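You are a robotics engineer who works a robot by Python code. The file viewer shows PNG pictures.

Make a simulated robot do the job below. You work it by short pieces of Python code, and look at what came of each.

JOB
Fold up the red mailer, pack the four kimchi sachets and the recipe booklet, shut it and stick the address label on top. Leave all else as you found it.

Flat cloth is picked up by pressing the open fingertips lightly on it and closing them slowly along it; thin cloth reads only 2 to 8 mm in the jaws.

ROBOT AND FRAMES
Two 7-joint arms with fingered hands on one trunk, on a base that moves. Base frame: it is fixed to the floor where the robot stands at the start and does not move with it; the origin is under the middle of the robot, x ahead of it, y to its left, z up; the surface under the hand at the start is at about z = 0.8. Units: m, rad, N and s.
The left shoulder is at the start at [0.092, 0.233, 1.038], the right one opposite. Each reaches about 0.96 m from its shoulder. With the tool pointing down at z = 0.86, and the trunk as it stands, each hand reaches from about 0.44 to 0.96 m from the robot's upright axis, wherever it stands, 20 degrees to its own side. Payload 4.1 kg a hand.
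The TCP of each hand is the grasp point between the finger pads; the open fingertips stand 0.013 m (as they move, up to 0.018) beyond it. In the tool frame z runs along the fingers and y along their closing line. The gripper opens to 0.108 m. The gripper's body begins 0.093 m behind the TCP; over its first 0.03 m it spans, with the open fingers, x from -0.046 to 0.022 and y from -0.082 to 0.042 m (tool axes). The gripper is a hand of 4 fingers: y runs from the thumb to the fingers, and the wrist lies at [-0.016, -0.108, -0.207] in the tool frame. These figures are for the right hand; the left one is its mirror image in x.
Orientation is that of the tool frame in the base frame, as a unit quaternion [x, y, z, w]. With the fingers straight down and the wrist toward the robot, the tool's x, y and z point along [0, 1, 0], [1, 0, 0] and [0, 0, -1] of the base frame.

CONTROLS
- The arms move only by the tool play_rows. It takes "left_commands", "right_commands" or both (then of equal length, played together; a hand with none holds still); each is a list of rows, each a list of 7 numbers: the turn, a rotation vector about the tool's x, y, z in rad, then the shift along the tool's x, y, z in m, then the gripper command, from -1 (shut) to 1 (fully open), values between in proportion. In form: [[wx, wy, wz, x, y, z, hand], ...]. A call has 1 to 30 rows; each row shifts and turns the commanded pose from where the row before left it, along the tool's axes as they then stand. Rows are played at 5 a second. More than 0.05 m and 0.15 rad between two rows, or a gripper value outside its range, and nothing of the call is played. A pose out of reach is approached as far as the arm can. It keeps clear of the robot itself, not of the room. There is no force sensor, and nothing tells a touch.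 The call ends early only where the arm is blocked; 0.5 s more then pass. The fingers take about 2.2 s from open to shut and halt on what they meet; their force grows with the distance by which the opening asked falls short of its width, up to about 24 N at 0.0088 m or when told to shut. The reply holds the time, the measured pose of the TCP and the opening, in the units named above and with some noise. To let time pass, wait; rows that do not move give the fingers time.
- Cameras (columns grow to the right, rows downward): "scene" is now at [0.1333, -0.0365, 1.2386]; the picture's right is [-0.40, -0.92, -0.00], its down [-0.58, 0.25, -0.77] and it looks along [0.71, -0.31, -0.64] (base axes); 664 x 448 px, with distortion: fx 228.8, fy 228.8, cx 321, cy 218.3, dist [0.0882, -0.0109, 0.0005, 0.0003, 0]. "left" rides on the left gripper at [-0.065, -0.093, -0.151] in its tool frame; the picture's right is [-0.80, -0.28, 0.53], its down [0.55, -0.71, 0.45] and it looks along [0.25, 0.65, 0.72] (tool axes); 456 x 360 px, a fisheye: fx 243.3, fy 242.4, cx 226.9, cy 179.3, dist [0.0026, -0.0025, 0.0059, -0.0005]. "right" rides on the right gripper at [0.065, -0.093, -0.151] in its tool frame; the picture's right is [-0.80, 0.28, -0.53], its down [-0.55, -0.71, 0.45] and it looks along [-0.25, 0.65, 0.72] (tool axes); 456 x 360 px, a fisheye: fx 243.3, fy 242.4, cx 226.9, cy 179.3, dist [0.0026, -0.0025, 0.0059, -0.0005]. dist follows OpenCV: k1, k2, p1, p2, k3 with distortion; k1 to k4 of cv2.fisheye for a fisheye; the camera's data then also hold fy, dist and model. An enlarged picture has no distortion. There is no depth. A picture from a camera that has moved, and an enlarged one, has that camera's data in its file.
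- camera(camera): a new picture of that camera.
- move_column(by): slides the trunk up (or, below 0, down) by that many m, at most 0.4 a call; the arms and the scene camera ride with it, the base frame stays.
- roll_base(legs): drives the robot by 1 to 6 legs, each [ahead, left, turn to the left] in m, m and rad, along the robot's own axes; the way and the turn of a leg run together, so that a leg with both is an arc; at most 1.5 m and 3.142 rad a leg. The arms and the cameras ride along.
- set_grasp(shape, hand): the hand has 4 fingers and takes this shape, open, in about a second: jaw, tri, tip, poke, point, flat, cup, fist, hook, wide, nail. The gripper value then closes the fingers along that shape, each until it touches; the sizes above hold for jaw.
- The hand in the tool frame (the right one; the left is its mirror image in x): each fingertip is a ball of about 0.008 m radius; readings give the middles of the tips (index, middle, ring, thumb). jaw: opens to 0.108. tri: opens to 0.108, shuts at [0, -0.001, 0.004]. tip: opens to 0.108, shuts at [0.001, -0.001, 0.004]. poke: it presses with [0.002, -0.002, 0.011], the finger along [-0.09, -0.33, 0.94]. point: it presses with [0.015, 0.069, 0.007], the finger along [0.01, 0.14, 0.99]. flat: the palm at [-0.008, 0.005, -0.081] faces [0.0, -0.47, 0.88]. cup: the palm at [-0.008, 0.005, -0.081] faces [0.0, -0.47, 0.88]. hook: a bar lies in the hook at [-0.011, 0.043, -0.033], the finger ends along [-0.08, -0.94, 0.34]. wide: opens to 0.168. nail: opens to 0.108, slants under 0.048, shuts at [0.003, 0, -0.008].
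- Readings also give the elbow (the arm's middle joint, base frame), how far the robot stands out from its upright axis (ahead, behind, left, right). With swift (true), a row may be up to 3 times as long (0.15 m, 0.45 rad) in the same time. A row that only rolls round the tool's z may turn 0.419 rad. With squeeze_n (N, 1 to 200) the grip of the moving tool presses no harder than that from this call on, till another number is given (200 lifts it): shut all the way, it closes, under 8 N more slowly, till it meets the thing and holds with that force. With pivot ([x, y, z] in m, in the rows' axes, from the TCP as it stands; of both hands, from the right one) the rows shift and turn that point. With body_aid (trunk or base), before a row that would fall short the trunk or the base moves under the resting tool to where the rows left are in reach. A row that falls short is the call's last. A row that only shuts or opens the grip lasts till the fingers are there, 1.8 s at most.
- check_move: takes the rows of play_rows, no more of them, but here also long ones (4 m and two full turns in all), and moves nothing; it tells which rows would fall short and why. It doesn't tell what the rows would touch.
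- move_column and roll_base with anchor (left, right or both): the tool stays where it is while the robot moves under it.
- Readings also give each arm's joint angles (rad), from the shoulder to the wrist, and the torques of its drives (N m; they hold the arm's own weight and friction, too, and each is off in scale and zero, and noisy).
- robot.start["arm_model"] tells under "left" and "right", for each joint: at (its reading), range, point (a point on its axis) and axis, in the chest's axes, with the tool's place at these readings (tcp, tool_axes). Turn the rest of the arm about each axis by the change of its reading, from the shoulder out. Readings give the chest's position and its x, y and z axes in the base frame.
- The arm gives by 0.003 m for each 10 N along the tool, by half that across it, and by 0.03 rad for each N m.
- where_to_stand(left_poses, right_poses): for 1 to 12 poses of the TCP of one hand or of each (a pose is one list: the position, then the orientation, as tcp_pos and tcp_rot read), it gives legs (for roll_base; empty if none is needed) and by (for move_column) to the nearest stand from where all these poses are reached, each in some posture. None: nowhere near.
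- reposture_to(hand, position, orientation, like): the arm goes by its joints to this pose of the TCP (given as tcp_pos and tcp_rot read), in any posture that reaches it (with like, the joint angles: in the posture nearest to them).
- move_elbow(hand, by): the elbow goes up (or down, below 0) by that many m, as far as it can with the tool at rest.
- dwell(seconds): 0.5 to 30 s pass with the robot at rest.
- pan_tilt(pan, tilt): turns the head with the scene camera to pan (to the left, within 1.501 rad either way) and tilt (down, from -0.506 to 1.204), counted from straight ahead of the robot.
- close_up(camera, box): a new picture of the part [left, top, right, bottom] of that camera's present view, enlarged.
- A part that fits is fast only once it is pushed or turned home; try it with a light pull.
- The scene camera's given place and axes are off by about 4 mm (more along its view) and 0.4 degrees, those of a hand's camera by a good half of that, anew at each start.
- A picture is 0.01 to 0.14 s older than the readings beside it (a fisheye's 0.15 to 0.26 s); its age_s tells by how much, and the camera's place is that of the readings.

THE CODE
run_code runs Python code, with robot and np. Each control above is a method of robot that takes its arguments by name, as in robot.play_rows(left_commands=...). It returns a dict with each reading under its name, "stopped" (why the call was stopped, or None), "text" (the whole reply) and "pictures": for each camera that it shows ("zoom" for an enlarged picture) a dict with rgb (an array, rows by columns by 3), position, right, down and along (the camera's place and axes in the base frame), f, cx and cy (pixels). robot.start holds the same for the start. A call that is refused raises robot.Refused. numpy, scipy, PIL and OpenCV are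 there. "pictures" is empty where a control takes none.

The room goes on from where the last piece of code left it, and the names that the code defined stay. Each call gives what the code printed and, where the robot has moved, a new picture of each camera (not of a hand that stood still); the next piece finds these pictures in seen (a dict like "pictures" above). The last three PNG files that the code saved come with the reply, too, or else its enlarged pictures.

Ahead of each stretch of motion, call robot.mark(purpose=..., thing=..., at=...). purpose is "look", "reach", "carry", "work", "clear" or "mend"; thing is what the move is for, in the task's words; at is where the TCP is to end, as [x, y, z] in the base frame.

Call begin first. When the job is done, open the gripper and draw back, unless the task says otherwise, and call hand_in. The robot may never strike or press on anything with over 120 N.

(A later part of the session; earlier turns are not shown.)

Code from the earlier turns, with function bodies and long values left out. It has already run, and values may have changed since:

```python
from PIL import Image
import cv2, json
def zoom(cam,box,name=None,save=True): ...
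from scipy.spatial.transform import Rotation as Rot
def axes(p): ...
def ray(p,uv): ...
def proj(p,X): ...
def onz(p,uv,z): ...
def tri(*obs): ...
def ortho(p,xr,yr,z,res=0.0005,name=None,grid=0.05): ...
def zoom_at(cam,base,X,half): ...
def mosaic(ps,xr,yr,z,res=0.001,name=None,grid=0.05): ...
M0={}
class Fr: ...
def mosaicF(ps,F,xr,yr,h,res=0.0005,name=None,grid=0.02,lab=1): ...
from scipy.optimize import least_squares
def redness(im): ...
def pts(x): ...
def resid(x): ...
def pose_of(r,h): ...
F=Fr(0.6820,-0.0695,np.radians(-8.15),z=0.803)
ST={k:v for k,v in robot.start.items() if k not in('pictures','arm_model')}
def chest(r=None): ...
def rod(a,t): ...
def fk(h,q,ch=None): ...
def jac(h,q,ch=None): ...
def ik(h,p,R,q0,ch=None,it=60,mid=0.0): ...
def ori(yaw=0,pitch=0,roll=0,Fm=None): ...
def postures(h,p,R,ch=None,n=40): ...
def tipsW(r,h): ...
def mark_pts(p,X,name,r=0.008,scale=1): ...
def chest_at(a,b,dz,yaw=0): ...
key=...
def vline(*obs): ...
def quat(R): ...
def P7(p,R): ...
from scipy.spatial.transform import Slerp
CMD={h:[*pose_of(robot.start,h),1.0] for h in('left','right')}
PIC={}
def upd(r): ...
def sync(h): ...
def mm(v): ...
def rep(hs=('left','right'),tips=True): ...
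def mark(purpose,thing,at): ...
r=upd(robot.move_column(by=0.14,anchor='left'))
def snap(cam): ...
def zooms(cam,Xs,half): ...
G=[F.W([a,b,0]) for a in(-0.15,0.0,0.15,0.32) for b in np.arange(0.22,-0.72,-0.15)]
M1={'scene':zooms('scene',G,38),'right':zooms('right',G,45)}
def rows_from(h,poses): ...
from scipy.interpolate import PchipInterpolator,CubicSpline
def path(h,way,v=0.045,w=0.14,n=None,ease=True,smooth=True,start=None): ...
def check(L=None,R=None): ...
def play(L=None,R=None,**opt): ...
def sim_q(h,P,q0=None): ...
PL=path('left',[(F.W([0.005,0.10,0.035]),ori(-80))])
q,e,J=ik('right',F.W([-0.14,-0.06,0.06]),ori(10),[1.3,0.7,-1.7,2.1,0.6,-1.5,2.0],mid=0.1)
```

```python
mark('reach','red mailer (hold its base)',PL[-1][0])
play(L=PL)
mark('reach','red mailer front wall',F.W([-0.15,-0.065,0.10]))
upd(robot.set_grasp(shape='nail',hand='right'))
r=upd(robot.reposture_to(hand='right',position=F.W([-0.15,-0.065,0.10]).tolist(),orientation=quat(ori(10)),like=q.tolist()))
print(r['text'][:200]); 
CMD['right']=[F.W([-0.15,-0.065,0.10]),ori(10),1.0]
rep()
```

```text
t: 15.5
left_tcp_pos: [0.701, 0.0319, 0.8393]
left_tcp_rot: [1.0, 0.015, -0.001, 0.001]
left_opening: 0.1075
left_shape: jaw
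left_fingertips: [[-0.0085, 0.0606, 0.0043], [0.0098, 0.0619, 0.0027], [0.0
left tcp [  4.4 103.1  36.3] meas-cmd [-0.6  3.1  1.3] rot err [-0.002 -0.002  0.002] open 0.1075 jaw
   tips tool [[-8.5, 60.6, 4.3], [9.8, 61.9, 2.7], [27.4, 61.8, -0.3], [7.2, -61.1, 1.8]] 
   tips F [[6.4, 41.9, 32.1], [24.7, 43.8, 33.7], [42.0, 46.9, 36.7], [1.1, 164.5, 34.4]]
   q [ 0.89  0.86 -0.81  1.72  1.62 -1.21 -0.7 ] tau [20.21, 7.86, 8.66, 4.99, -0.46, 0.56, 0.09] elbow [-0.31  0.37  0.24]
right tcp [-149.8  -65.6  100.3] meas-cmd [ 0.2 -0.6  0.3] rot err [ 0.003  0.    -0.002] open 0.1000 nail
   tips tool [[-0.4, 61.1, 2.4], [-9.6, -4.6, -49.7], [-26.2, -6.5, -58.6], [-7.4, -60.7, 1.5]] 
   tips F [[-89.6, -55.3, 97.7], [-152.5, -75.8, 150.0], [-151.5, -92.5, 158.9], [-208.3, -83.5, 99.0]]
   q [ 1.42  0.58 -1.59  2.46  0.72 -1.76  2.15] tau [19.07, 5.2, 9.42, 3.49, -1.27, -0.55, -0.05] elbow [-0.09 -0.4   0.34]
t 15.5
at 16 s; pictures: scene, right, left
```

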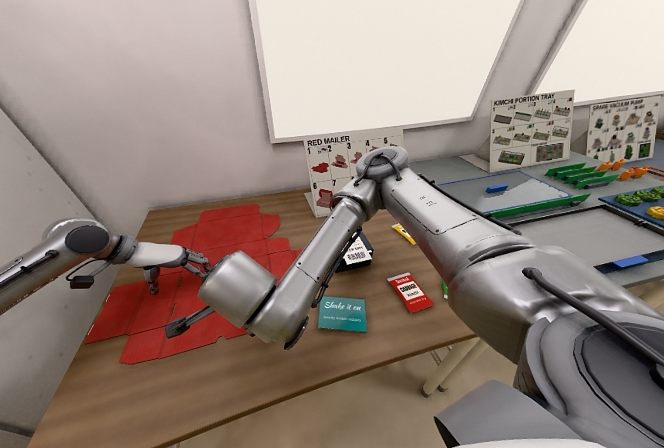

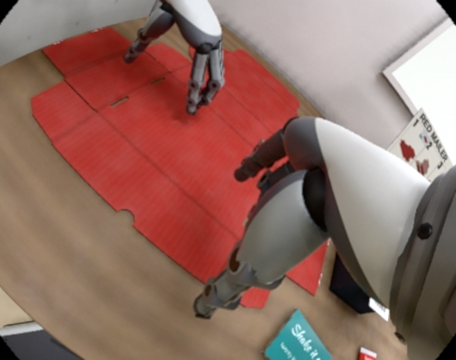

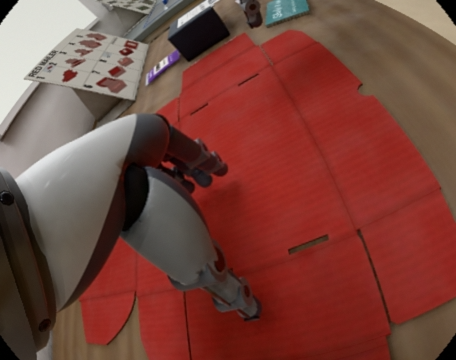

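```python
sync('left')
FE=np.array([[0.043,0.122],[-0.043,0.122],[0.043,-0.122],[-0.043,-0.122],[-0.155,0.0],[-0.147,0.195],[-0.147,-0.195],[0.15,0.193],[0.15,-0.193],[-0.075,0.287],[-0.075,-0.287],[0.075,0.287],[0.075,-0.287],[0.38,0.105],[0.38,-0.105],[0.286,0.183],[0.286,-0.183],[-0.082,0.205],[-0.082,-0.205],[0.082,0.205],[0.082,-0.205]])
def red2(im):
    f=im.astype(np.float32)+1
    r=(f[...,0]-f[...,1])/(f[...,0]+f[...,1]+15)
    lo,hi=np.percentile(r,3),np.percentile(r,90)
    return np.clip((r-lo)/(hi-lo+1e-6),0,1).astype(np.float32)
def patch(ps,c,half=0.024): return mosaicF(ps,F,(c[0]-half,c[0]+half),(c[1]-half,c[1]+half),0.003,0.0004,None,grid=0)
GF=[F.W([*c,0]) for c in FE]
M2={'left':zooms('left',GF,45),'right':zooms('right',GF,45)}
views=[('scene',M0['scene']),('left',M0['left']),('right',M0['right']),('scene',M1['scene']),('right',M1['right']),('left',M2['left']),('right',M2['right'])]
OB=[]
for j,c in enumerate(FE):
    ref=cv2.GaussianBlur(red2(patch(M1['scene'],c)),(0,0),2)
    for i,(cam,ps) in enumerate(views):
        im=patch(ps,c,0.034)
        if (im.sum(2)==0).mean()>0.02: continue
        t=cv2.GaussianBlur(red2(im),(0,0),2)
        m=cv2.matchTemplate(t,ref,cv2.TM_CCOEFF_NORMED); _,mx,_,(u,v)=cv2.minMaxLoc(m)
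        if mx<0.9 or not(0<u<m.shape[1]-1 and 0<v<m.shape[0]-1): continue
        du=0.5*(m[v,u-1]-m[v,u+1])/(m[v,u-1]-2*m[v,u]+m[v,u+1]); dv=0.5*(m[v-1,u]-m[v+1,u])/(m[v-1,u]-2*m[v,u]+m[v+1,u])
        P=F.W([c[0]-(v+dv-25)*0.0004,c[1]-(u+du-25)*0.0004,0.003]); d=P-ps[0]['position']
        OB.append((i,j,d/np.linalg.norm(d)))
print([sum(o[0]==i for o in OB) for i in range(len(views))])
cams=['scene','left','right']
def resid(x,full=False):
    z=x[0]; mt=x[1:19].reshape(3,6); X=x[19:19+2*len(FE)].reshape(-1,2); vv=x[19+2*len(FE):].reshape(-1,6); r=[]
    for i,j,d in OB:
        cam,ps=views[i]; k=cams.index(cam); A=axes(ps[0])
        o=ps[0]['position']+A@mt[k,:3]+vv[i,:3]; dd=d+np.cross(A@mt[k,3:]+vv[i,3:],d)
        e=np.r_[X[j],z]-o; dist=np.linalg.norm(e)
        r.append(np.cross(e,dd)/(0.0003+0.0006*dist))
    if full: return np.array(r)
    pr=mt/np.array([[.003,.003,.004,.005,.005,.005],[.0018]*3+[.003]*3,[.0018]*3+[.003]*3])
    return np.r_[np.ravel(r),pr.ravel(),(vv/([0.001]*3+[0.001]*3)).ravel()]
x0=np.r_[0.806,np.zeros(18),np.array(GF)[:,:2].ravel(),np.zeros(6*len(views))]
sol=least_squares(resid,x0,x_scale=0.001,loss='soft_l1'); cov=np.linalg.inv(sol.jac.T@sol.jac)
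print('z top',sol.x[0],cov[0,0]**.5,'cost',sol.cost); print(sol.x[1:19].reshape(3,6)*1000); print(sol.x[19+2*len(FE):].reshape(-1,6)*1000)
X=sol.x[19:19+2*len(FE)].reshape(-1,2); print(np.c_[FE*1000,(F.L(np.c_[X,np.zeros(len(X))])[:,:2]-FE)*1000].round(1))
```

```text
[21, 14, 15, 21, 12, 9, 10]
z top 0.803597344059235 0.001772653298862427 cost 26.69429246005175
[[ 0.0436  0.6568 -2.629   2.6586 -3.0699 -0.7892]
 [-0.5616 -0.2546  2.4396  0.5822 -0.0608 -1.0123]
 [ 0.8359 -1.614   0.584  -0.5766 -1.2133 -0.2074]]
[[-0.1487 -0.0198  0.0269 -0.0209  0.0131  0.0622]
 [-0.0847  0.4767 -0.438   0.4114  0.2981  0.0212]
 [ 0.2987  0.4196  0.1924  0.2149  0.0512  0.0465]
 [ 0.0064  0.0759  0.0053  0.0224 -0.1168  0.0386]
 [-0.593  -0.396   0.3329 -0.0939 -0.0755  0.2458]
 [-0.2201 -0.5504  0.2082 -0.4104  0.507   0.025 ]
 [ 0.8878 -0.0228 -0.361  -0.0666  0.1475 -0.2538]]
[[  43.   122.     2.8    5.1]
 [ -43.   122.     1.7    4.7]
 [  43.  -122.     3.7    3.1]
 [ -43.  -122.     2.5    2.8]
 [-155.     0.     1.4    3.4]
 [-147.   195.     1.     4.9]
 [-147.  -195.     1.9    1.5]
 [ 150.   193.     4.5    6.1]
 [ 150.  -193.     5.1    2.4]
 [ -75.   287.     1.3    6.2]
 [ -75.  -287.     3.1    1.4]
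 [  75.   287.     3.5    6.9]
 [  75.  -287.     4.3    1.8]
 [ 380.   105.     8.1    6.8]
 [ 380.  -105.     8.5    4.2]
 [ 286.   183.     6.5    7. ]
 [ 286.  -183.     7.1    2.8]
 [ -82.   205.     1.5    5.3]
 [ -82.  -205.     2.8    1.6]
 [  82.   205.     3.4    6.2]
 [  82.  -205.     4.4    2. ]]
at 19 s; pictures: 186_zoom.png, 187_zoom.png, 188_zoom.png
```

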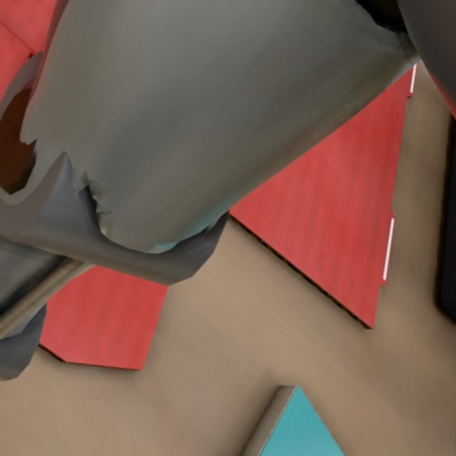

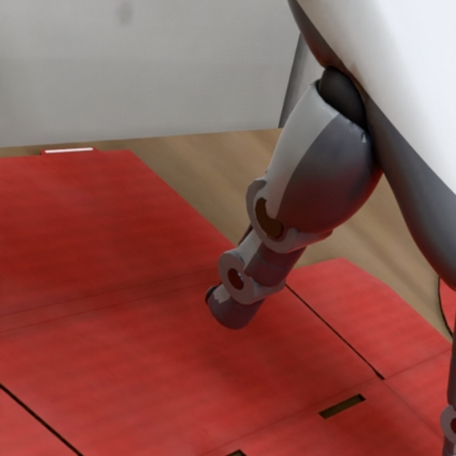

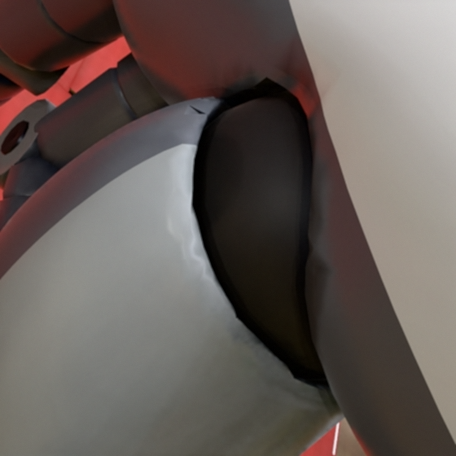

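```python
MT={c:sol.x[1:19].reshape(3,6)[i].copy() for i,c in enumerate(cams)}
def fix(p,cam):
    if p.get('fixed'): return p
    q=dict(p); A=axes(p); q['position']=np.array(p['position'])+A@MT[cam][:3]
    B=Rot.from_rotvec(A@MT[cam][3:]).as_matrix()@A
    q['right'],q['down'],q['along']=B.T; q['fixed']=True; q['cam']=cam; return q
def snap(cam):
    p=fix(robot.camera(camera=cam)['pictures'][cam],cam); PIC[cam]=p; return p
def zoom_at(cam,base,X,half):
    uv=proj(base,X)[0]; H,W=base['rgb'].shape[:2]; a=W/H if cam=='scene' else 1
    box=[int(max(0,uv[0]-half*a)),int(max(0,uv[1]-half)),int(min(W,uv[0]+half*a)),int(min(H,uv[1]+half))]
    if box[2]-box[0]<10 or box[3]-box[1]<10: return None
    return fix(robot.close_up(camera=cam,box=box)['pictures']['zoom'],cam)
for M in(M0,M1,M2):
    for c in M: M[c]=[fix(p,c) for p in M[c]]
F=Fr(0.6840,-0.0678,np.radians(-8.25),z=0.8005)
mosaicF(M1['scene'],F,(-0.19,0.41),(-0.31,0.31),0.003,0.0005,'mS');
mosaicF(M2['right'],F,(-0.19,0.1),(-0.25,0.25),0.003,0.0005,'mR');
mosaicF(M2['left'],F,(-0.19,0.1),(-0.31,0.25),0.003,0.0005,'mL');
```

```text
at 19 s; pictures: mS.png, mR.png, mL.png
```

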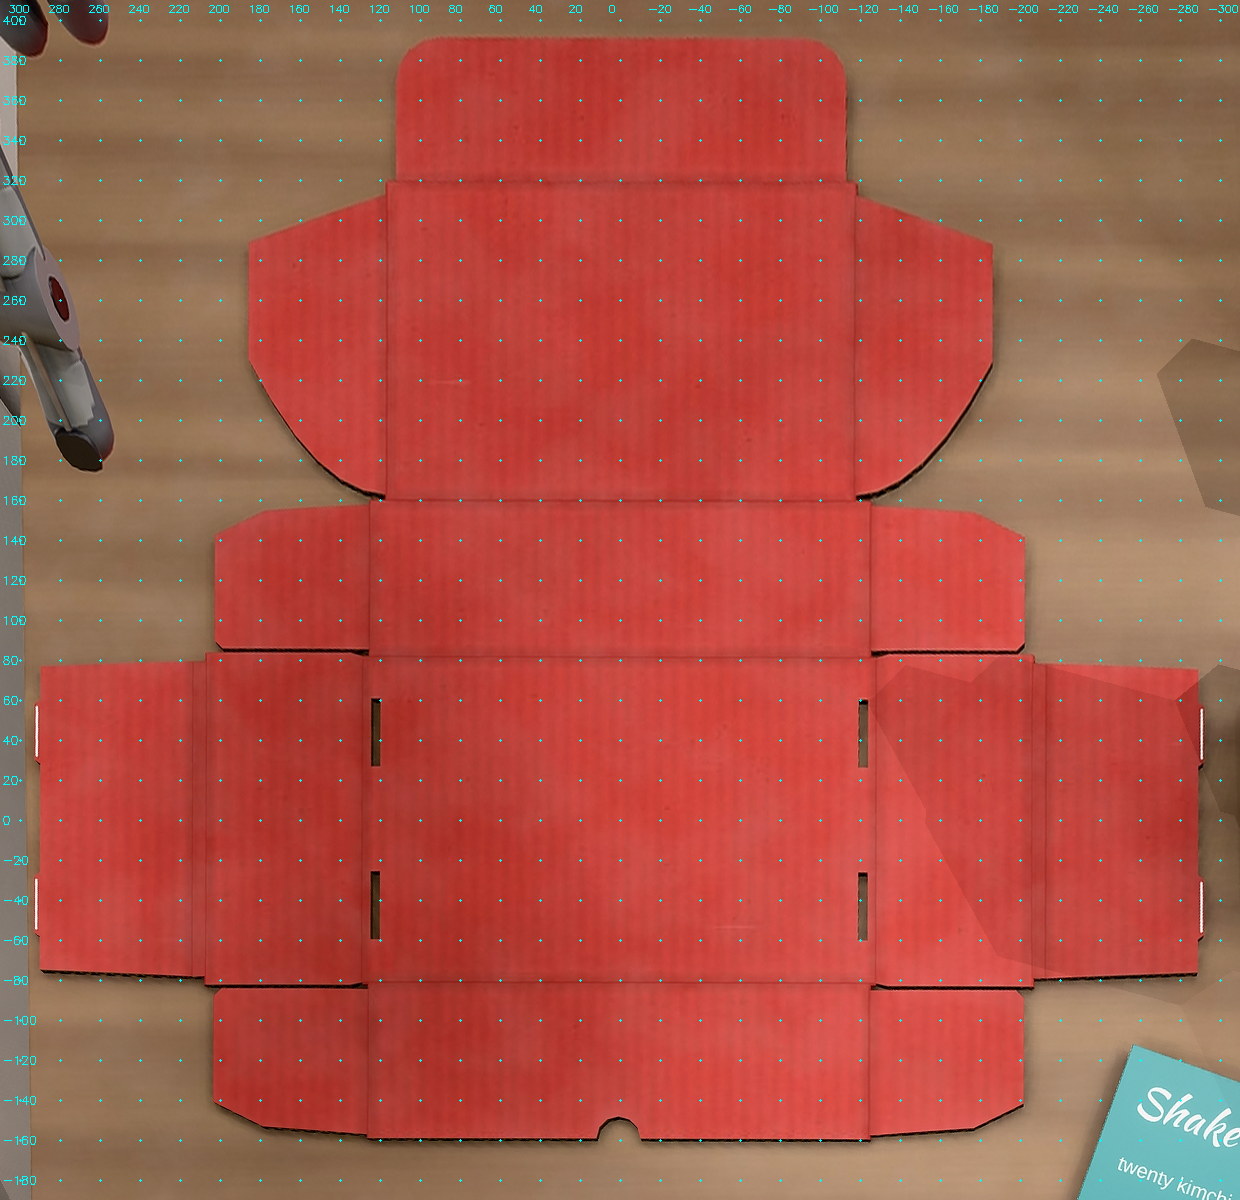

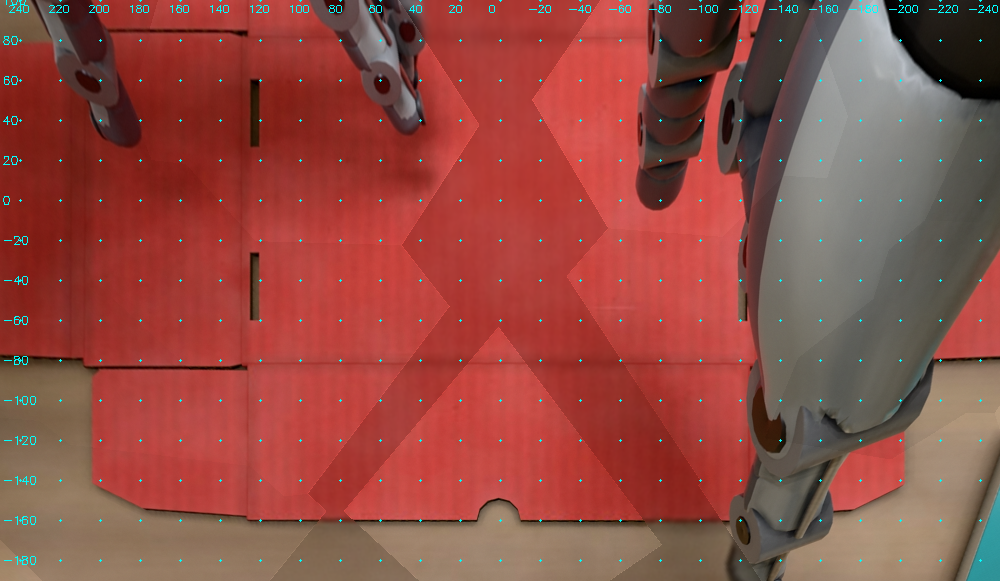

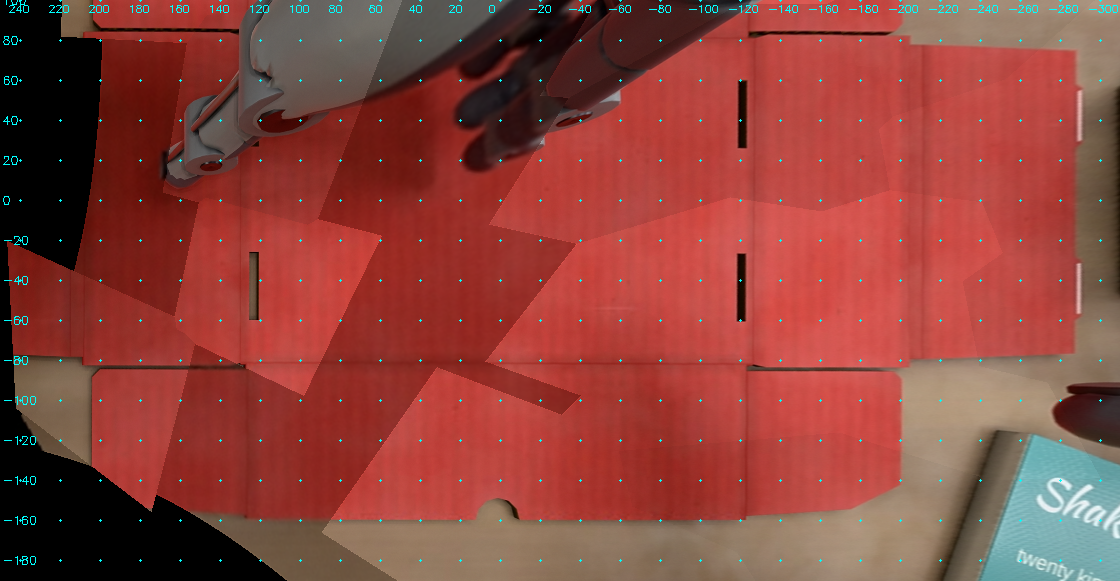

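```python
pl=F.L(CMD['left'][0]); pl[2]=0.012
PL=path('left',[(F.W(pl),None)],v=0.006)
PR=path('right',[(F.W([-0.152,-0.065,0.022]),ori(10,8),-0.25)],n=8)
check(L=PL,R=PR)
mark('reach','red mailer front wall',PR[-1][0])
play(L=PL,R=PR); rep()
b=snap('right'); T=tipsW(ST,'right'); p=zoom_at('right',b,(T[0]+T[3])/2,50); mark_pts(p,T[[0,3]],'a',scale=1.5)
b=snap('left'); p=zoom_at('left',b,(T[0]+T[3])/2,40); mark_pts(p,T[[0,3]],'b',scale=1.5)
```

```text
check: every row is in reach
left fingertips at the last pose, as now bent (base frame): [[0.694, -0.032, 0.808], [0.713, -0.032, 0.808], [0.731, -0.031, 0.812], [0.706, 0.091, 0.81]]
right fingertips at the last pose, as now bent (base frame): [[0.585, -0.109, 0.828], [0.514, -0.121, 0.871], [0.51, -0.138, 0.88], [0.464, -0.119, 0.812]]
left tcp [  3.3 100.4  13.4] meas-cmd [ 0.8 -0.7  1.4] rot err [-0.012  0.004  0.002] open 0.1069 jaw
   tips tool [[-8.5, 60.6, 4.3], [9.2, 61.2, 4.2], [27.4, 61.8, -0.3], [7.2, -61.1, 1.8]] 
   tips F [[5.3, 39.2, 9.9], [22.9, 41.6, 10.1], [40.9, 44.2, 14.6], [-0.0, 161.8, 10.8]]
   q [ 0.86  0.84 -0.82  1.7   1.61 -1.18 -0.74] tau [18.71, 6.01, 6.5, 3.51, -0.68, 0.15, 0.03] elbow [-0.31  0.36  0.22]
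right tcp [-151.6  -64.5   21.3] meas-cmd [ 0.4  0.5 -0.7] rot err [ 0.002 -0.003 -0.002] open 0.0448 nail
   tips tool [[1.4, 28.2, -6.9], [-9.6, -4.6, -49.7], [-26.2, -6.5, -58.6], [-2.7, -32.3, -9.2]] 
   tips F [[-125.3, -58.4, 32.0], [-161.1, -75.8, 69.9], [-161.3, -92.6, 78.6], [-183.9, -73.0, 26.0]]
   q [ 1.29  0.48 -1.83  2.36  0.35 -1.8   2.22] tau [18.49, 3.42, 8.82, 5.68, -1.21, -0.74, -0.01] elbow [-0.1  -0.39  0.28]
t 23.1
at 23 s; pictures: scene, right, left, a.png, b.png
```

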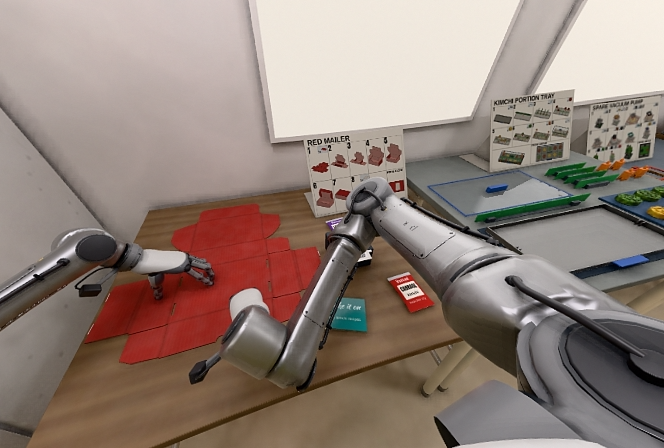

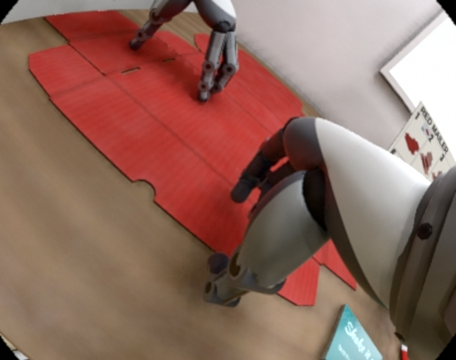

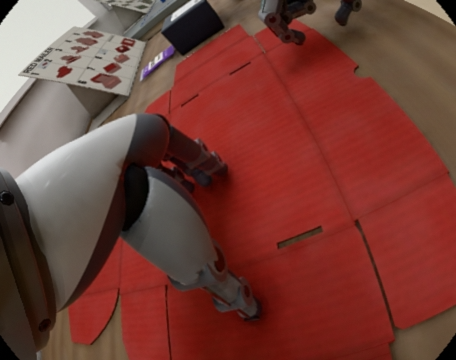

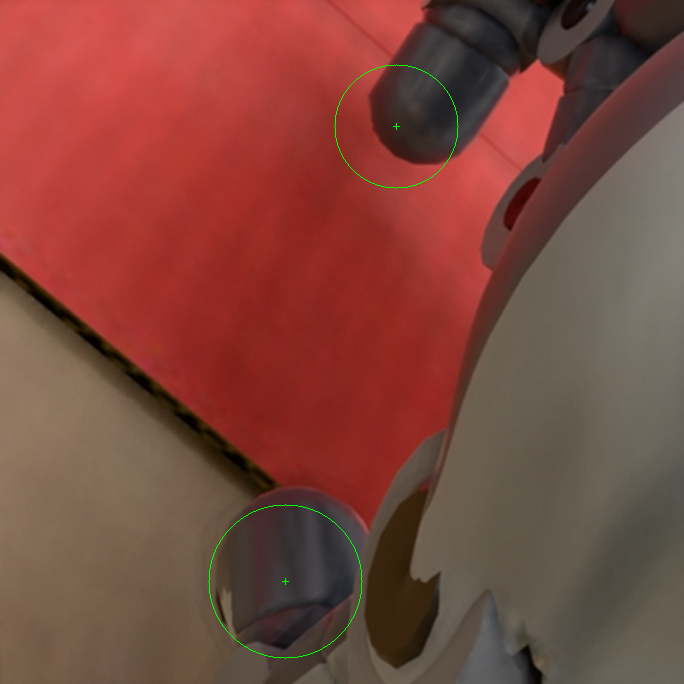

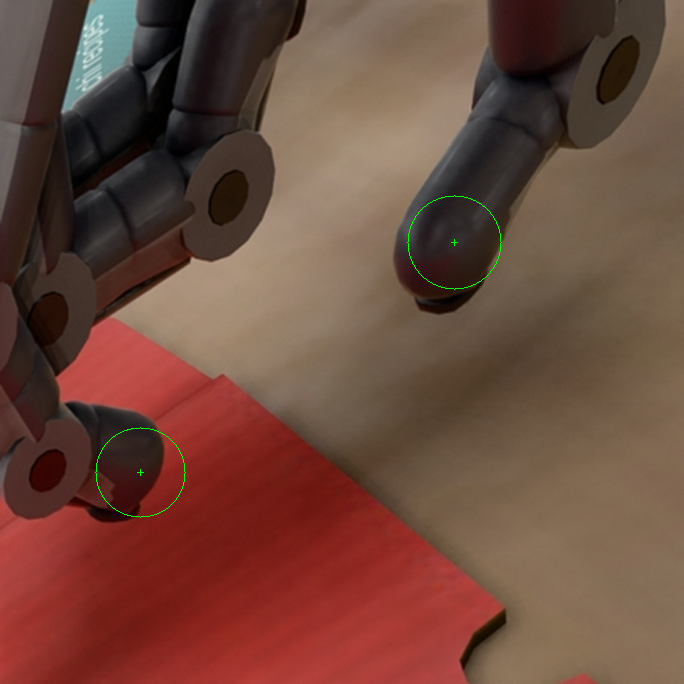

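```python
r=robot.camera(camera='left'); print(r.keys()); print(r['text'][:500])
b=snap('left'); p=zoom_at('left',b,T[3],16); mark_pts(p,T[[0,3]],'a',scale=1.5)
p=zoom_at('left',b,T[0],16); mark_pts(p,T[[0,3]],'b',scale=1.5)
```

```text
dict_keys(['stopped', 'text', 'taken', 'pictures'])
taken
at 23 s; pictures: a.png, b.png
```

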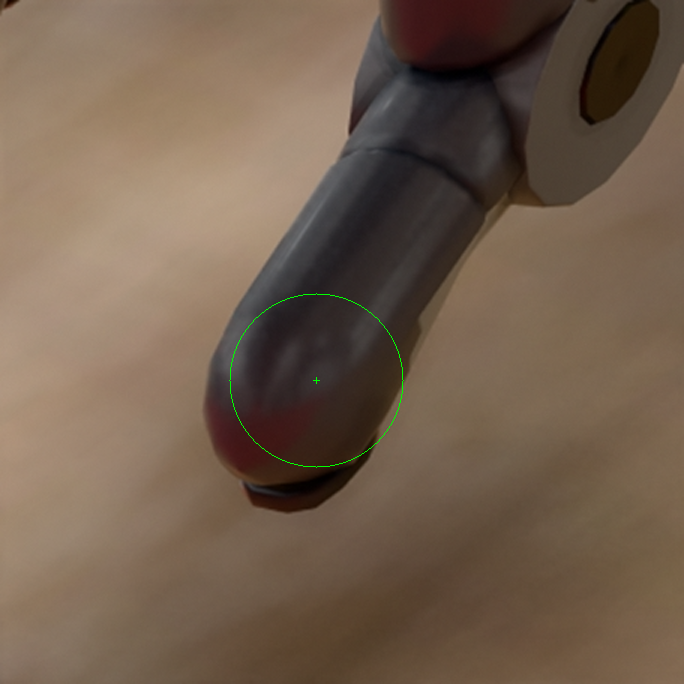

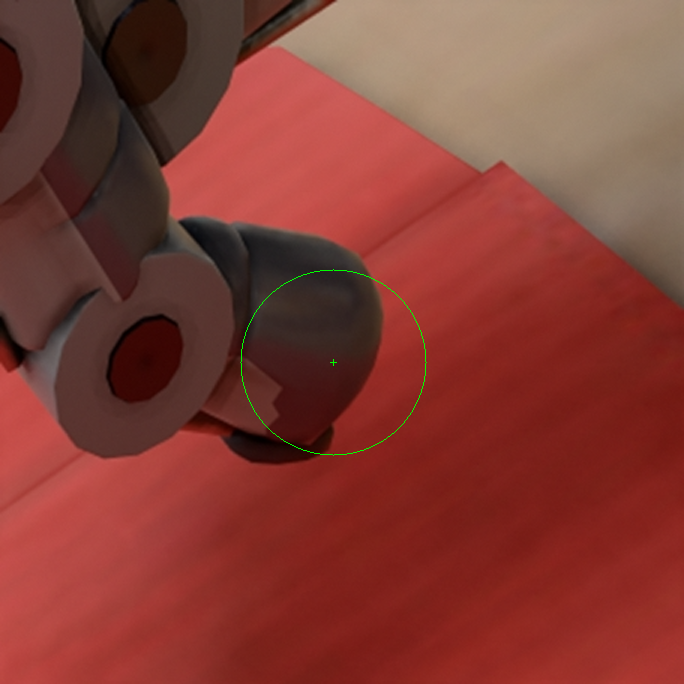

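```python
TH=np.array([-0.0027,-0.0323,-0.0092]); IX=np.array([0.0014,0.0282,-0.0069])
def at(tip,pF,R): return F.W(pF)-R@tip
R1=ori(10,8)
PR=path('right',[(at(TH,[-0.175,-0.073,0.0105],R1),R1)],n=4)
play(R=PR); rep(('right',))
b=snap('left'); T=tipsW(ST,'right'); p=zoom_at('left',b,T[3],20); mark_pts(p,T[[0,3]],'a',scale=1.5)
```

```text
right tcp [-141.5  -63.3    5.9] meas-cmd [1.2 1.3 0. ] rot err [ 0.001 -0.002 -0.002] open 0.0406 nail
   tips tool [[0.8, 28.0, -8.1], [-10.3, -3.9, -50.7], [-27.5, -6.7, -60.2], [-0.8, -28.6, -8.7]] 
   tips F [[-115.4, -57.8, 17.8], [-150.4, -75.2, 55.6], [-151.4, -92.8, 64.7], [-170.4, -69.2, 10.6]]
   q [ 1.27  0.48 -1.85  2.31  0.32 -1.76  2.2 ] tau [18.47, 4.5, 8.48, 5.09, -1.31, -0.56, -0.12] elbow [-0.11 -0.39  0.27]
t 24.3
at 24 s; pictures: scene, right, a.png
```

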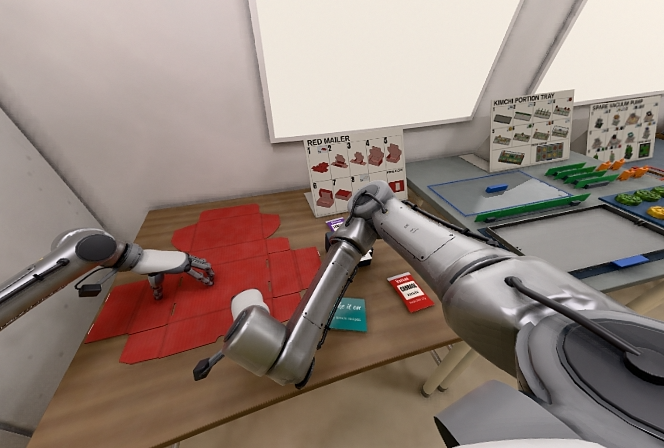

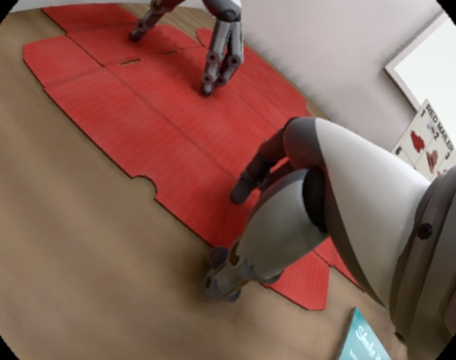

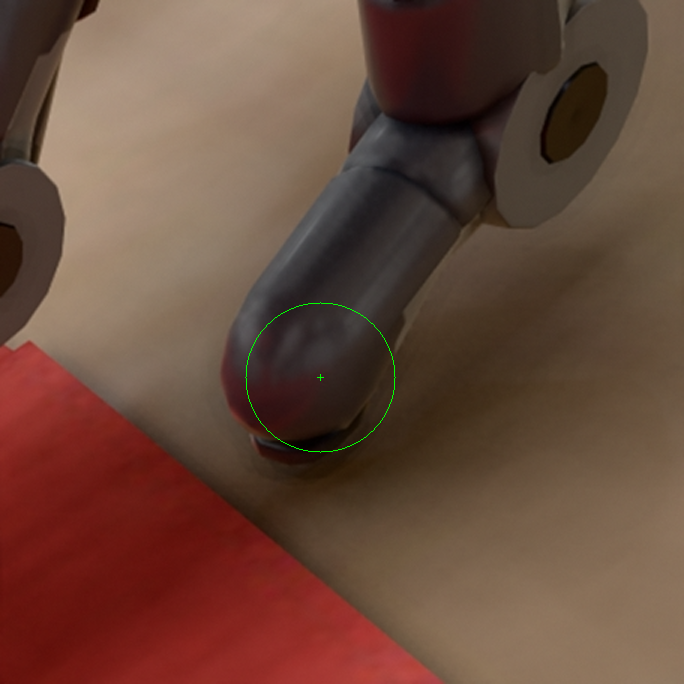

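```python
def shift(h,d): return CMD[h][0]+F.Wd(d)
p0=CMD['right'][0]
PR=path('right',[(shift('right',[0.002,0,-0.0015]),None),(shift('right',[0.009,0,-0.0015]),None)],v=0.003,ease=False)
mark('work','red mailer front wall',PR[-1][0])
play(R=PR); rep()
b=snap('left'); T=tipsW(ST,'right'); p=zoom_at('left',b,T[3],20); mark_pts(p,T[[0,3]],'a',scale=1.5)
b=snap('right'); p=zoom_at('right',b,T[3],40); mark_pts(p,T[[0,3]],'b',scale=1.5)
```

```text
left tcp [  3.7 100.3  13.7] meas-cmd [ 1.1 -0.8  1.7] rot err [-0.012  0.006  0.   ] open 0.1060 jaw
   tips tool [[-8.5, 60.6, 4.3], [9.8, 63.5, 4.5], [27.4, 61.8, -0.3], [7.2, -61.1, 1.8]] 
   tips F [[5.8, 39.1, 10.2], [24.3, 39.4, 10.1], [41.3, 44.1, 15.0], [0.2, 161.7, 11.1]]
   q [ 0.86  0.84 -0.82  1.7   1.61 -1.18 -0.74] tau [17.94, 6.53, 6.11, 4.1, -0.44, -0.11, 0.01] elbow [-0.31  0.36  0.22]
right tcp [-134.2  -65.6    5.1] meas-cmd [-0.5 -1.1  0.7] rot err [ 0.004 -0.002 -0.002] open 0.0421 nail
   tips tool [[0.8, 28.0, -8.1], [-10.3, -3.9, -50.7], [-27.5, -6.7, -60.2], [-2.4, -31.2, -8.8]] 
   tips F [[-108.1, -60.1, 16.9], [-142.9, -77.5, 54.8], [-143.9, -95.2, 63.9], [-165.4, -73.6, 9.6]]
   q [ 1.27  0.5  -1.84  2.29  0.32 -1.73  2.19] tau [20.23, 5.15, 9.17, 4.25, -1.64, -0.73, 0.0] elbow [-0.11 -0.39  0.27]
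t 25.6
at 26 s; pictures: scene, right, a.png, b.png
```

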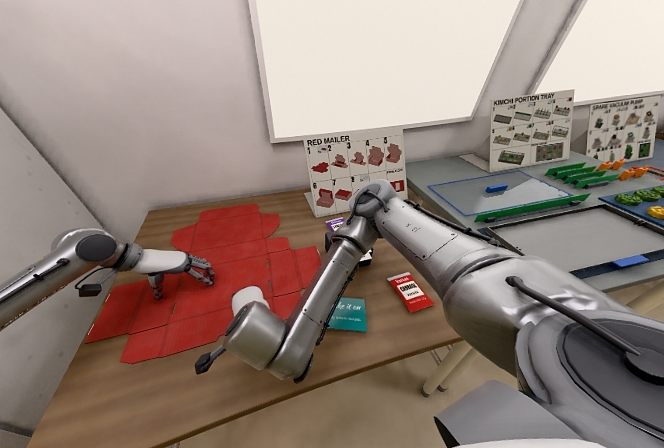

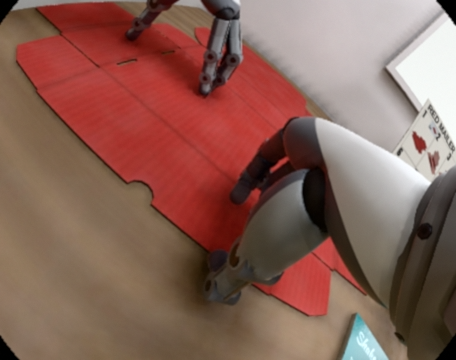

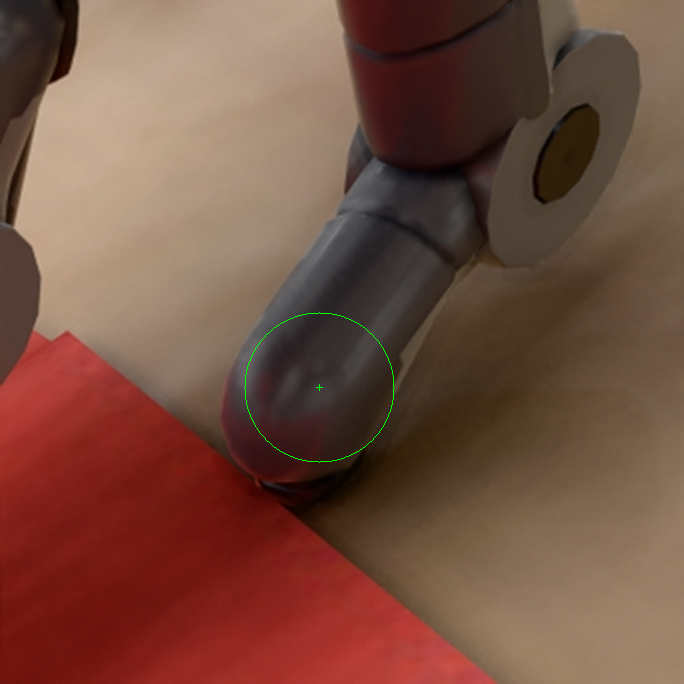

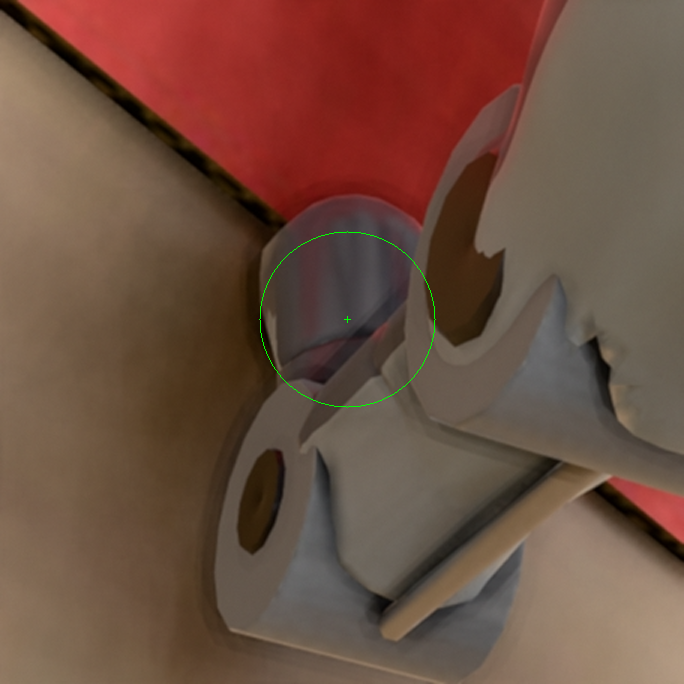

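```python
PR=path('right',[(shift('right',[0.004,0,0]),None)],n=2)
PR+=path('right',[(shift('right',[0.005,0,0.003]),None),(shift('right',[0.007,0,0.012]),None)],n=4,ease=False,start=PR[-1])
mark('work','red mailer front wall',PR[-1][0])
play(R=PR); rep()
b=snap('left'); T=tipsW(ST,'right'); p=zoom_at('left',b,T[3],24); mark_pts(p,T[[0,3]],'a',scale=1.5)
b=snap('right'); p=zoom_at('right',b,T[3],60); mark_pts(p,T[[0,3]],'b',scale=1.5)
```

```text
left tcp [ 3.3 99.  14. ] meas-cmd [ 0.8 -2.1  2. ] rot err [-0.012  0.006 -0.002] open 0.1060 jaw
   tips tool [[-8.5, 60.6, 4.3], [10.1, 62.1, 4.3], [27.4, 61.8, -0.3], [7.2, -61.1, 1.8]] 
   tips F [[5.6, 37.8, 10.5], [24.2, 39.6, 10.6], [41.1, 43.0, 15.3], [-0.3, 160.4, 11.4]]
   q [ 0.86  0.84 -0.82  1.7   1.6  -1.18 -0.74] tau [17.41, 8.0, 6.26, 4.43, -0.43, -0.42, 0.08] elbow [-0.31  0.36  0.22]
right tcp [-126.7  -63.9   15.9] meas-cmd [-0.   0.6 -0.5] rot err [ 0.004 -0.002 -0.002] open 0.0401 nail
   tips tool [[0.8, 28.0, -8.1], [-10.3, -3.9, -50.7], [-27.5, -6.7, -60.2], [-0.8, -28.1, -9.2]] 
   tips F [[-100.6, -58.5, 27.7], [-135.5, -75.9, 65.6], [-136.5, -93.5, 74.7], [-155.2, -69.8, 21.2]]
   q [ 1.3   0.52 -1.83  2.3   0.34 -1.72  2.18] tau [19.57, 4.07, 8.73, 4.93, -1.23, -0.62, -0.09] elbow [-0.1  -0.4   0.29]
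t 27.2
at 27 s; pictures: scene, right, a.png, b.png
```

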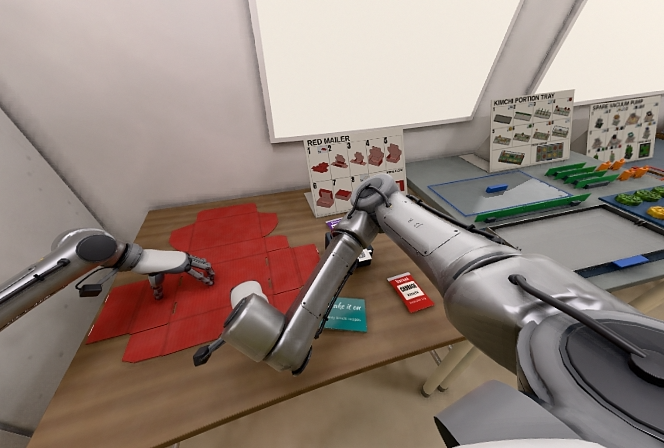

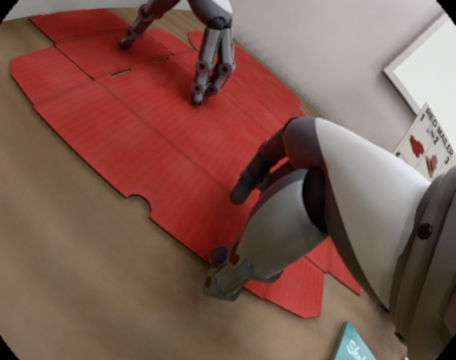

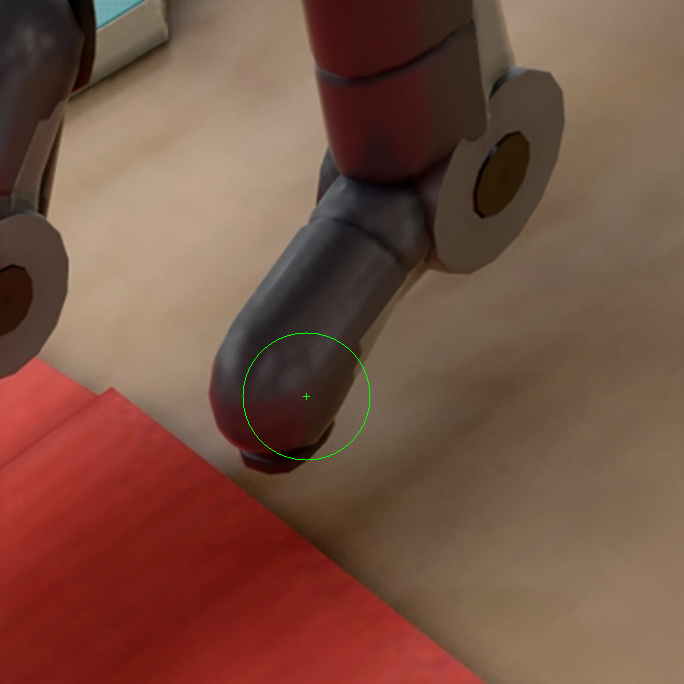

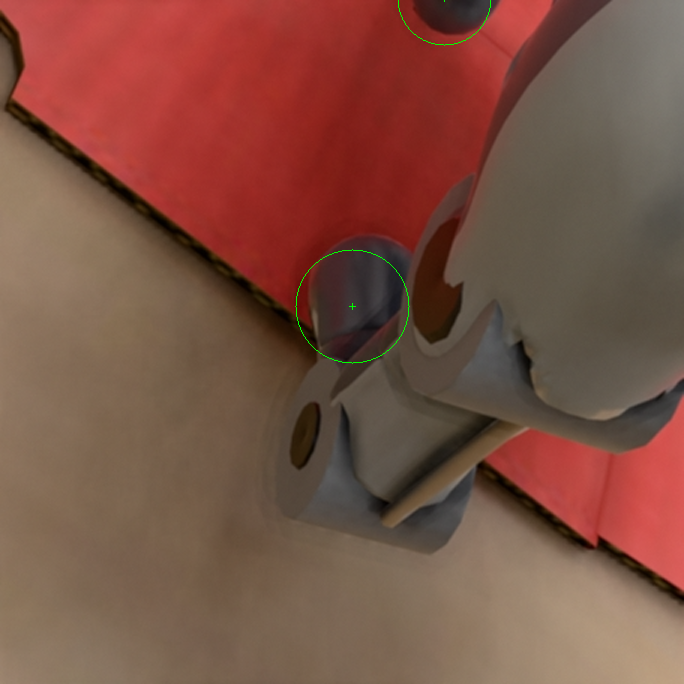

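```python
M3={'left':zooms('left',GF,45),'right':zooms('right',GF,45),'scene':zooms('scene',G,38)}
mosaicF(M3['scene'],F,(-0.19,0.41),(-0.31,0.31),0.003,0.0006,'mS');
mosaicF(M3['right'],F,(-0.19,0.1),(-0.25,0.25),0.003,0.0005,'mR');
mosaicF(M3['left'],F,(-0.19,0.1),(-0.31,0.25),0.003,0.0005,'mL');
```

```text
at 27 s; pictures: mS.png, mR.png, mL.png
```

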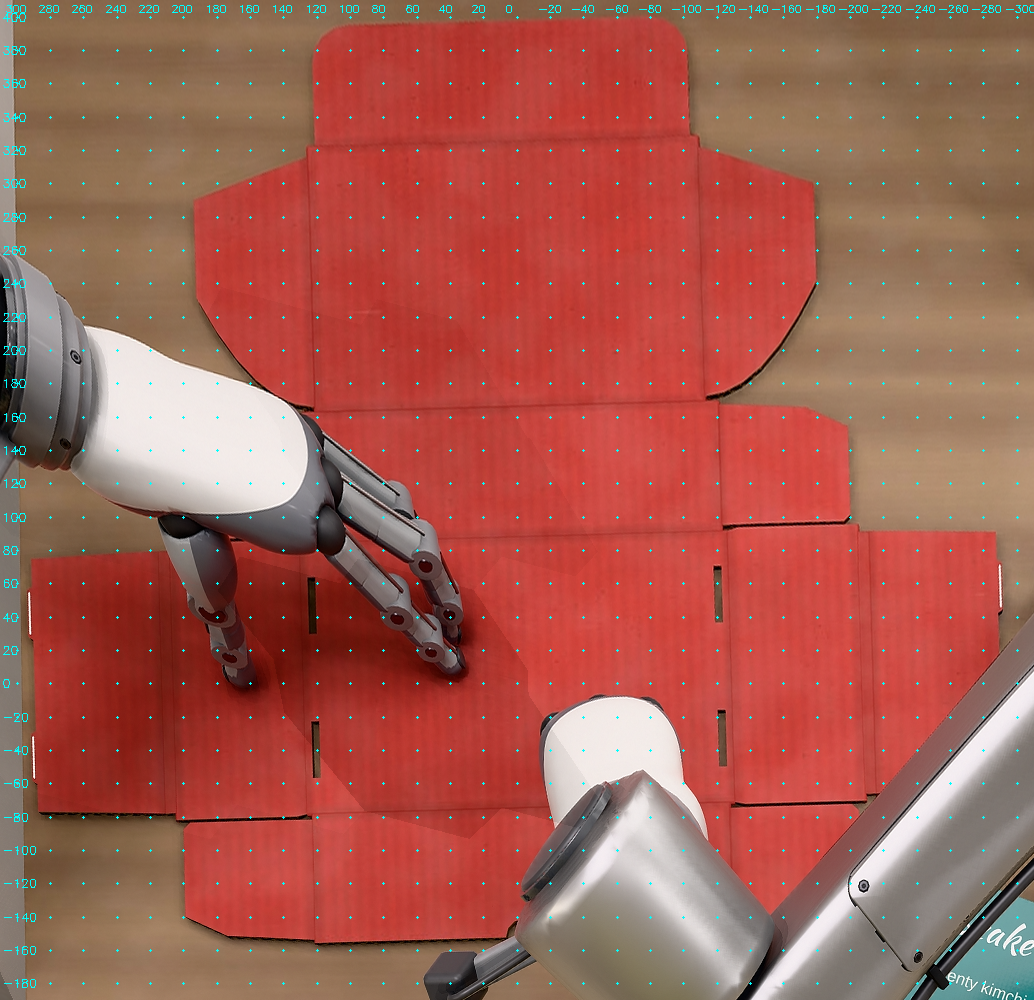

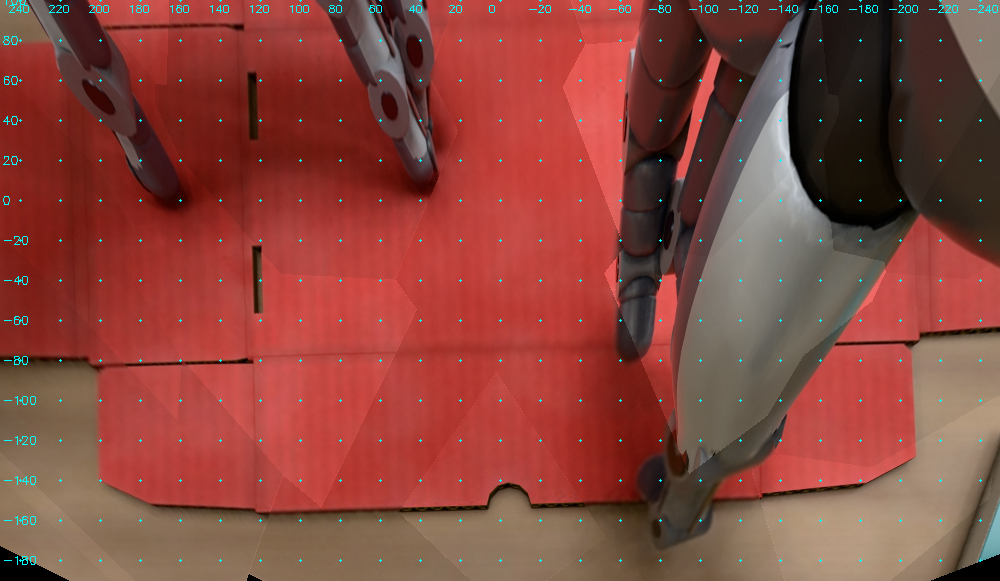

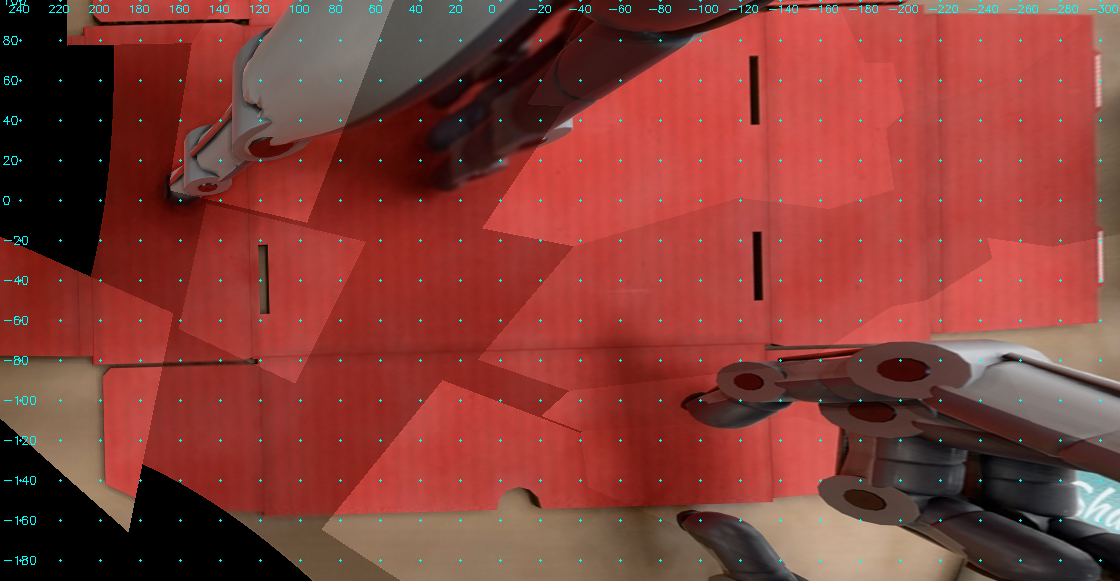

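```python
def vplane(p,o,e1,e2,r1,r2,res,name,grid=0.005):
    "picture laid on the plane o + u*e1 + v*e2 (u to the right, v up)"
    us=np.arange(r1[0],r1[1],res); vs=np.arange(r2[1],r2[0],-res); V,U=np.meshgrid(vs,us,indexing='ij')
    P=o+U.reshape(-1,1)*e1+V.reshape(-1,1)*e2; uv=proj(p,P).reshape(*U.shape,2).astype(np.float32)
    im=cv2.remap(p['rgb'],uv[...,0],uv[...,1],cv2.INTER_CUBIC); im=np.clip(255*(im/255.)**0.7,0,255).astype(np.uint8)
    for v in np.arange(np.ceil(r2[0]/grid)*grid,r2[1],grid):
        r=int((r2[1]-v)/res); cv2.putText(im,'%d'%round(v*1000),(2,r+4),0,0.4,(0,255,255),1)
        for u in np.arange(np.ceil(r1[0]/grid)*grid,r1[1],grid):
            c=int((u-r1[0])/res); cv2.drawMarker(im,(c,r),(0,255,255),cv2.MARKER_CROSS,3,1)
    for u in np.arange(np.ceil(r1[0]/grid)*grid,r1[1],grid): cv2.putText(im,'%d'%round(u*1000),(int((u-r1[0])/res)-10,12),0,0.35,(0,255,255),1)
    Image.fromarray(im).save(name+'.png')
T=tipsW(ST,'right'); b=snap('left'); p=zoom_at('left',b,T[3]+[0,0,0.005],26)
vplane(p,T[3],F.Wd([1,0,0]),np.array([0,0,1.]),(-0.04,0.025),(-0.025,0.04),0.0001,'a')
print(F.L(p['position']),F.L(T[3]))
# blank pose from the patches
REF=M1['scene']; F0=F
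REFP=[cv2.GaussianBlur(red2(mosaicF(REF,F0,(c[0]-.024,c[0]+.024),(c[1]-.024,c[1]+.024),0.003,0.0004,None,grid=0)),(0,0),2) for c in FE]
def fit_blank(ps,Fg,idx=None,thr=0.88,verbose=True):
    A=[];B=[]
    for j in (idx if idx is not None else range(len(FE))):
        c=FE[j]; im=mosaicF(ps,Fg,(c[0]-.038,c[0]+.038),(c[1]-.038,c[1]+.038),0.003,0.0004,None,grid=0)
        if (im.sum(2)==0).mean()>0.02: continue
        m=cv2.matchTemplate(cv2.GaussianBlur(red2(im),(0,0),2),REFP[j],cv2.TM_CCOEFF_NORMED); _,mx,_,(u,v)=cv2.minMaxLoc(m)
        if mx>thr: A.append(c); B.append([c[0]-(v-35)*0.0004,c[1]-(u-35)*0.0004])
    A=np.array(A);B=np.array(B)
    def rs(x): return (A@Rot.from_euler('z',x[2]).as_matrix()[:2,:2].T+x[:2]-B).ravel()
    s=least_squares(rs,np.zeros(3),loss='soft_l1',f_scale=0.001)
    if verbose: print('n',len(A),'shift',mm(s.x[:2]),'turn %.2f'%np.degrees(s.x[2]),'res',mm(np.abs(rs(s.x)).max()))
    o=Fg.W([*s.x[:2],0]); return Fr(o[0],o[1],Fg.yaw+s.x[2],Fg.o[2])
Fg=Fr(*F0.W([0.007,-0.0,0])[:2],F0.yaw+np.radians(1.6),F0.o[2])
Fs=fit_blank(M3['scene'],Fg); Fq=fit_blank(M3['right'],Fg)
for yw,pt in((10,22),(0,22),(-5,25),(10,30)):
    R2=ori(yw,pt); q,e,J=ik('right',at(TH,[-0.165,-0.03,0.01],R2),R2,ST['right_joint angles']); print(yw,pt,q.round(2),e)
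```

```text
[-0.075   0.1787  0.1635] [-0.1552 -0.0698  0.0212]
n 15 shift [-0.2 -0.4] turn 0.14 res 13.7
n 11 shift [-0.  0.] turn 0.21 res 3.0
10 22 [ 1.29  0.33 -1.94  2.18  0.14 -1.9   2.27] 6.433927915608835e-07
0 22 [ 1.46  0.23 -2.02  2.18  0.45 -1.96  2.6 ] 6.270946759610978e-07
-5 25 [ 1.6   0.14 -2.1   2.17  0.64 -1.96  2.82] 9.190578968391923e-05
10 30 [ 1.44  0.23 -2.13  2.18  0.18 -1.98  2.51] 4.7363468190169556e-05
at 27 s; pictures: a.png
```

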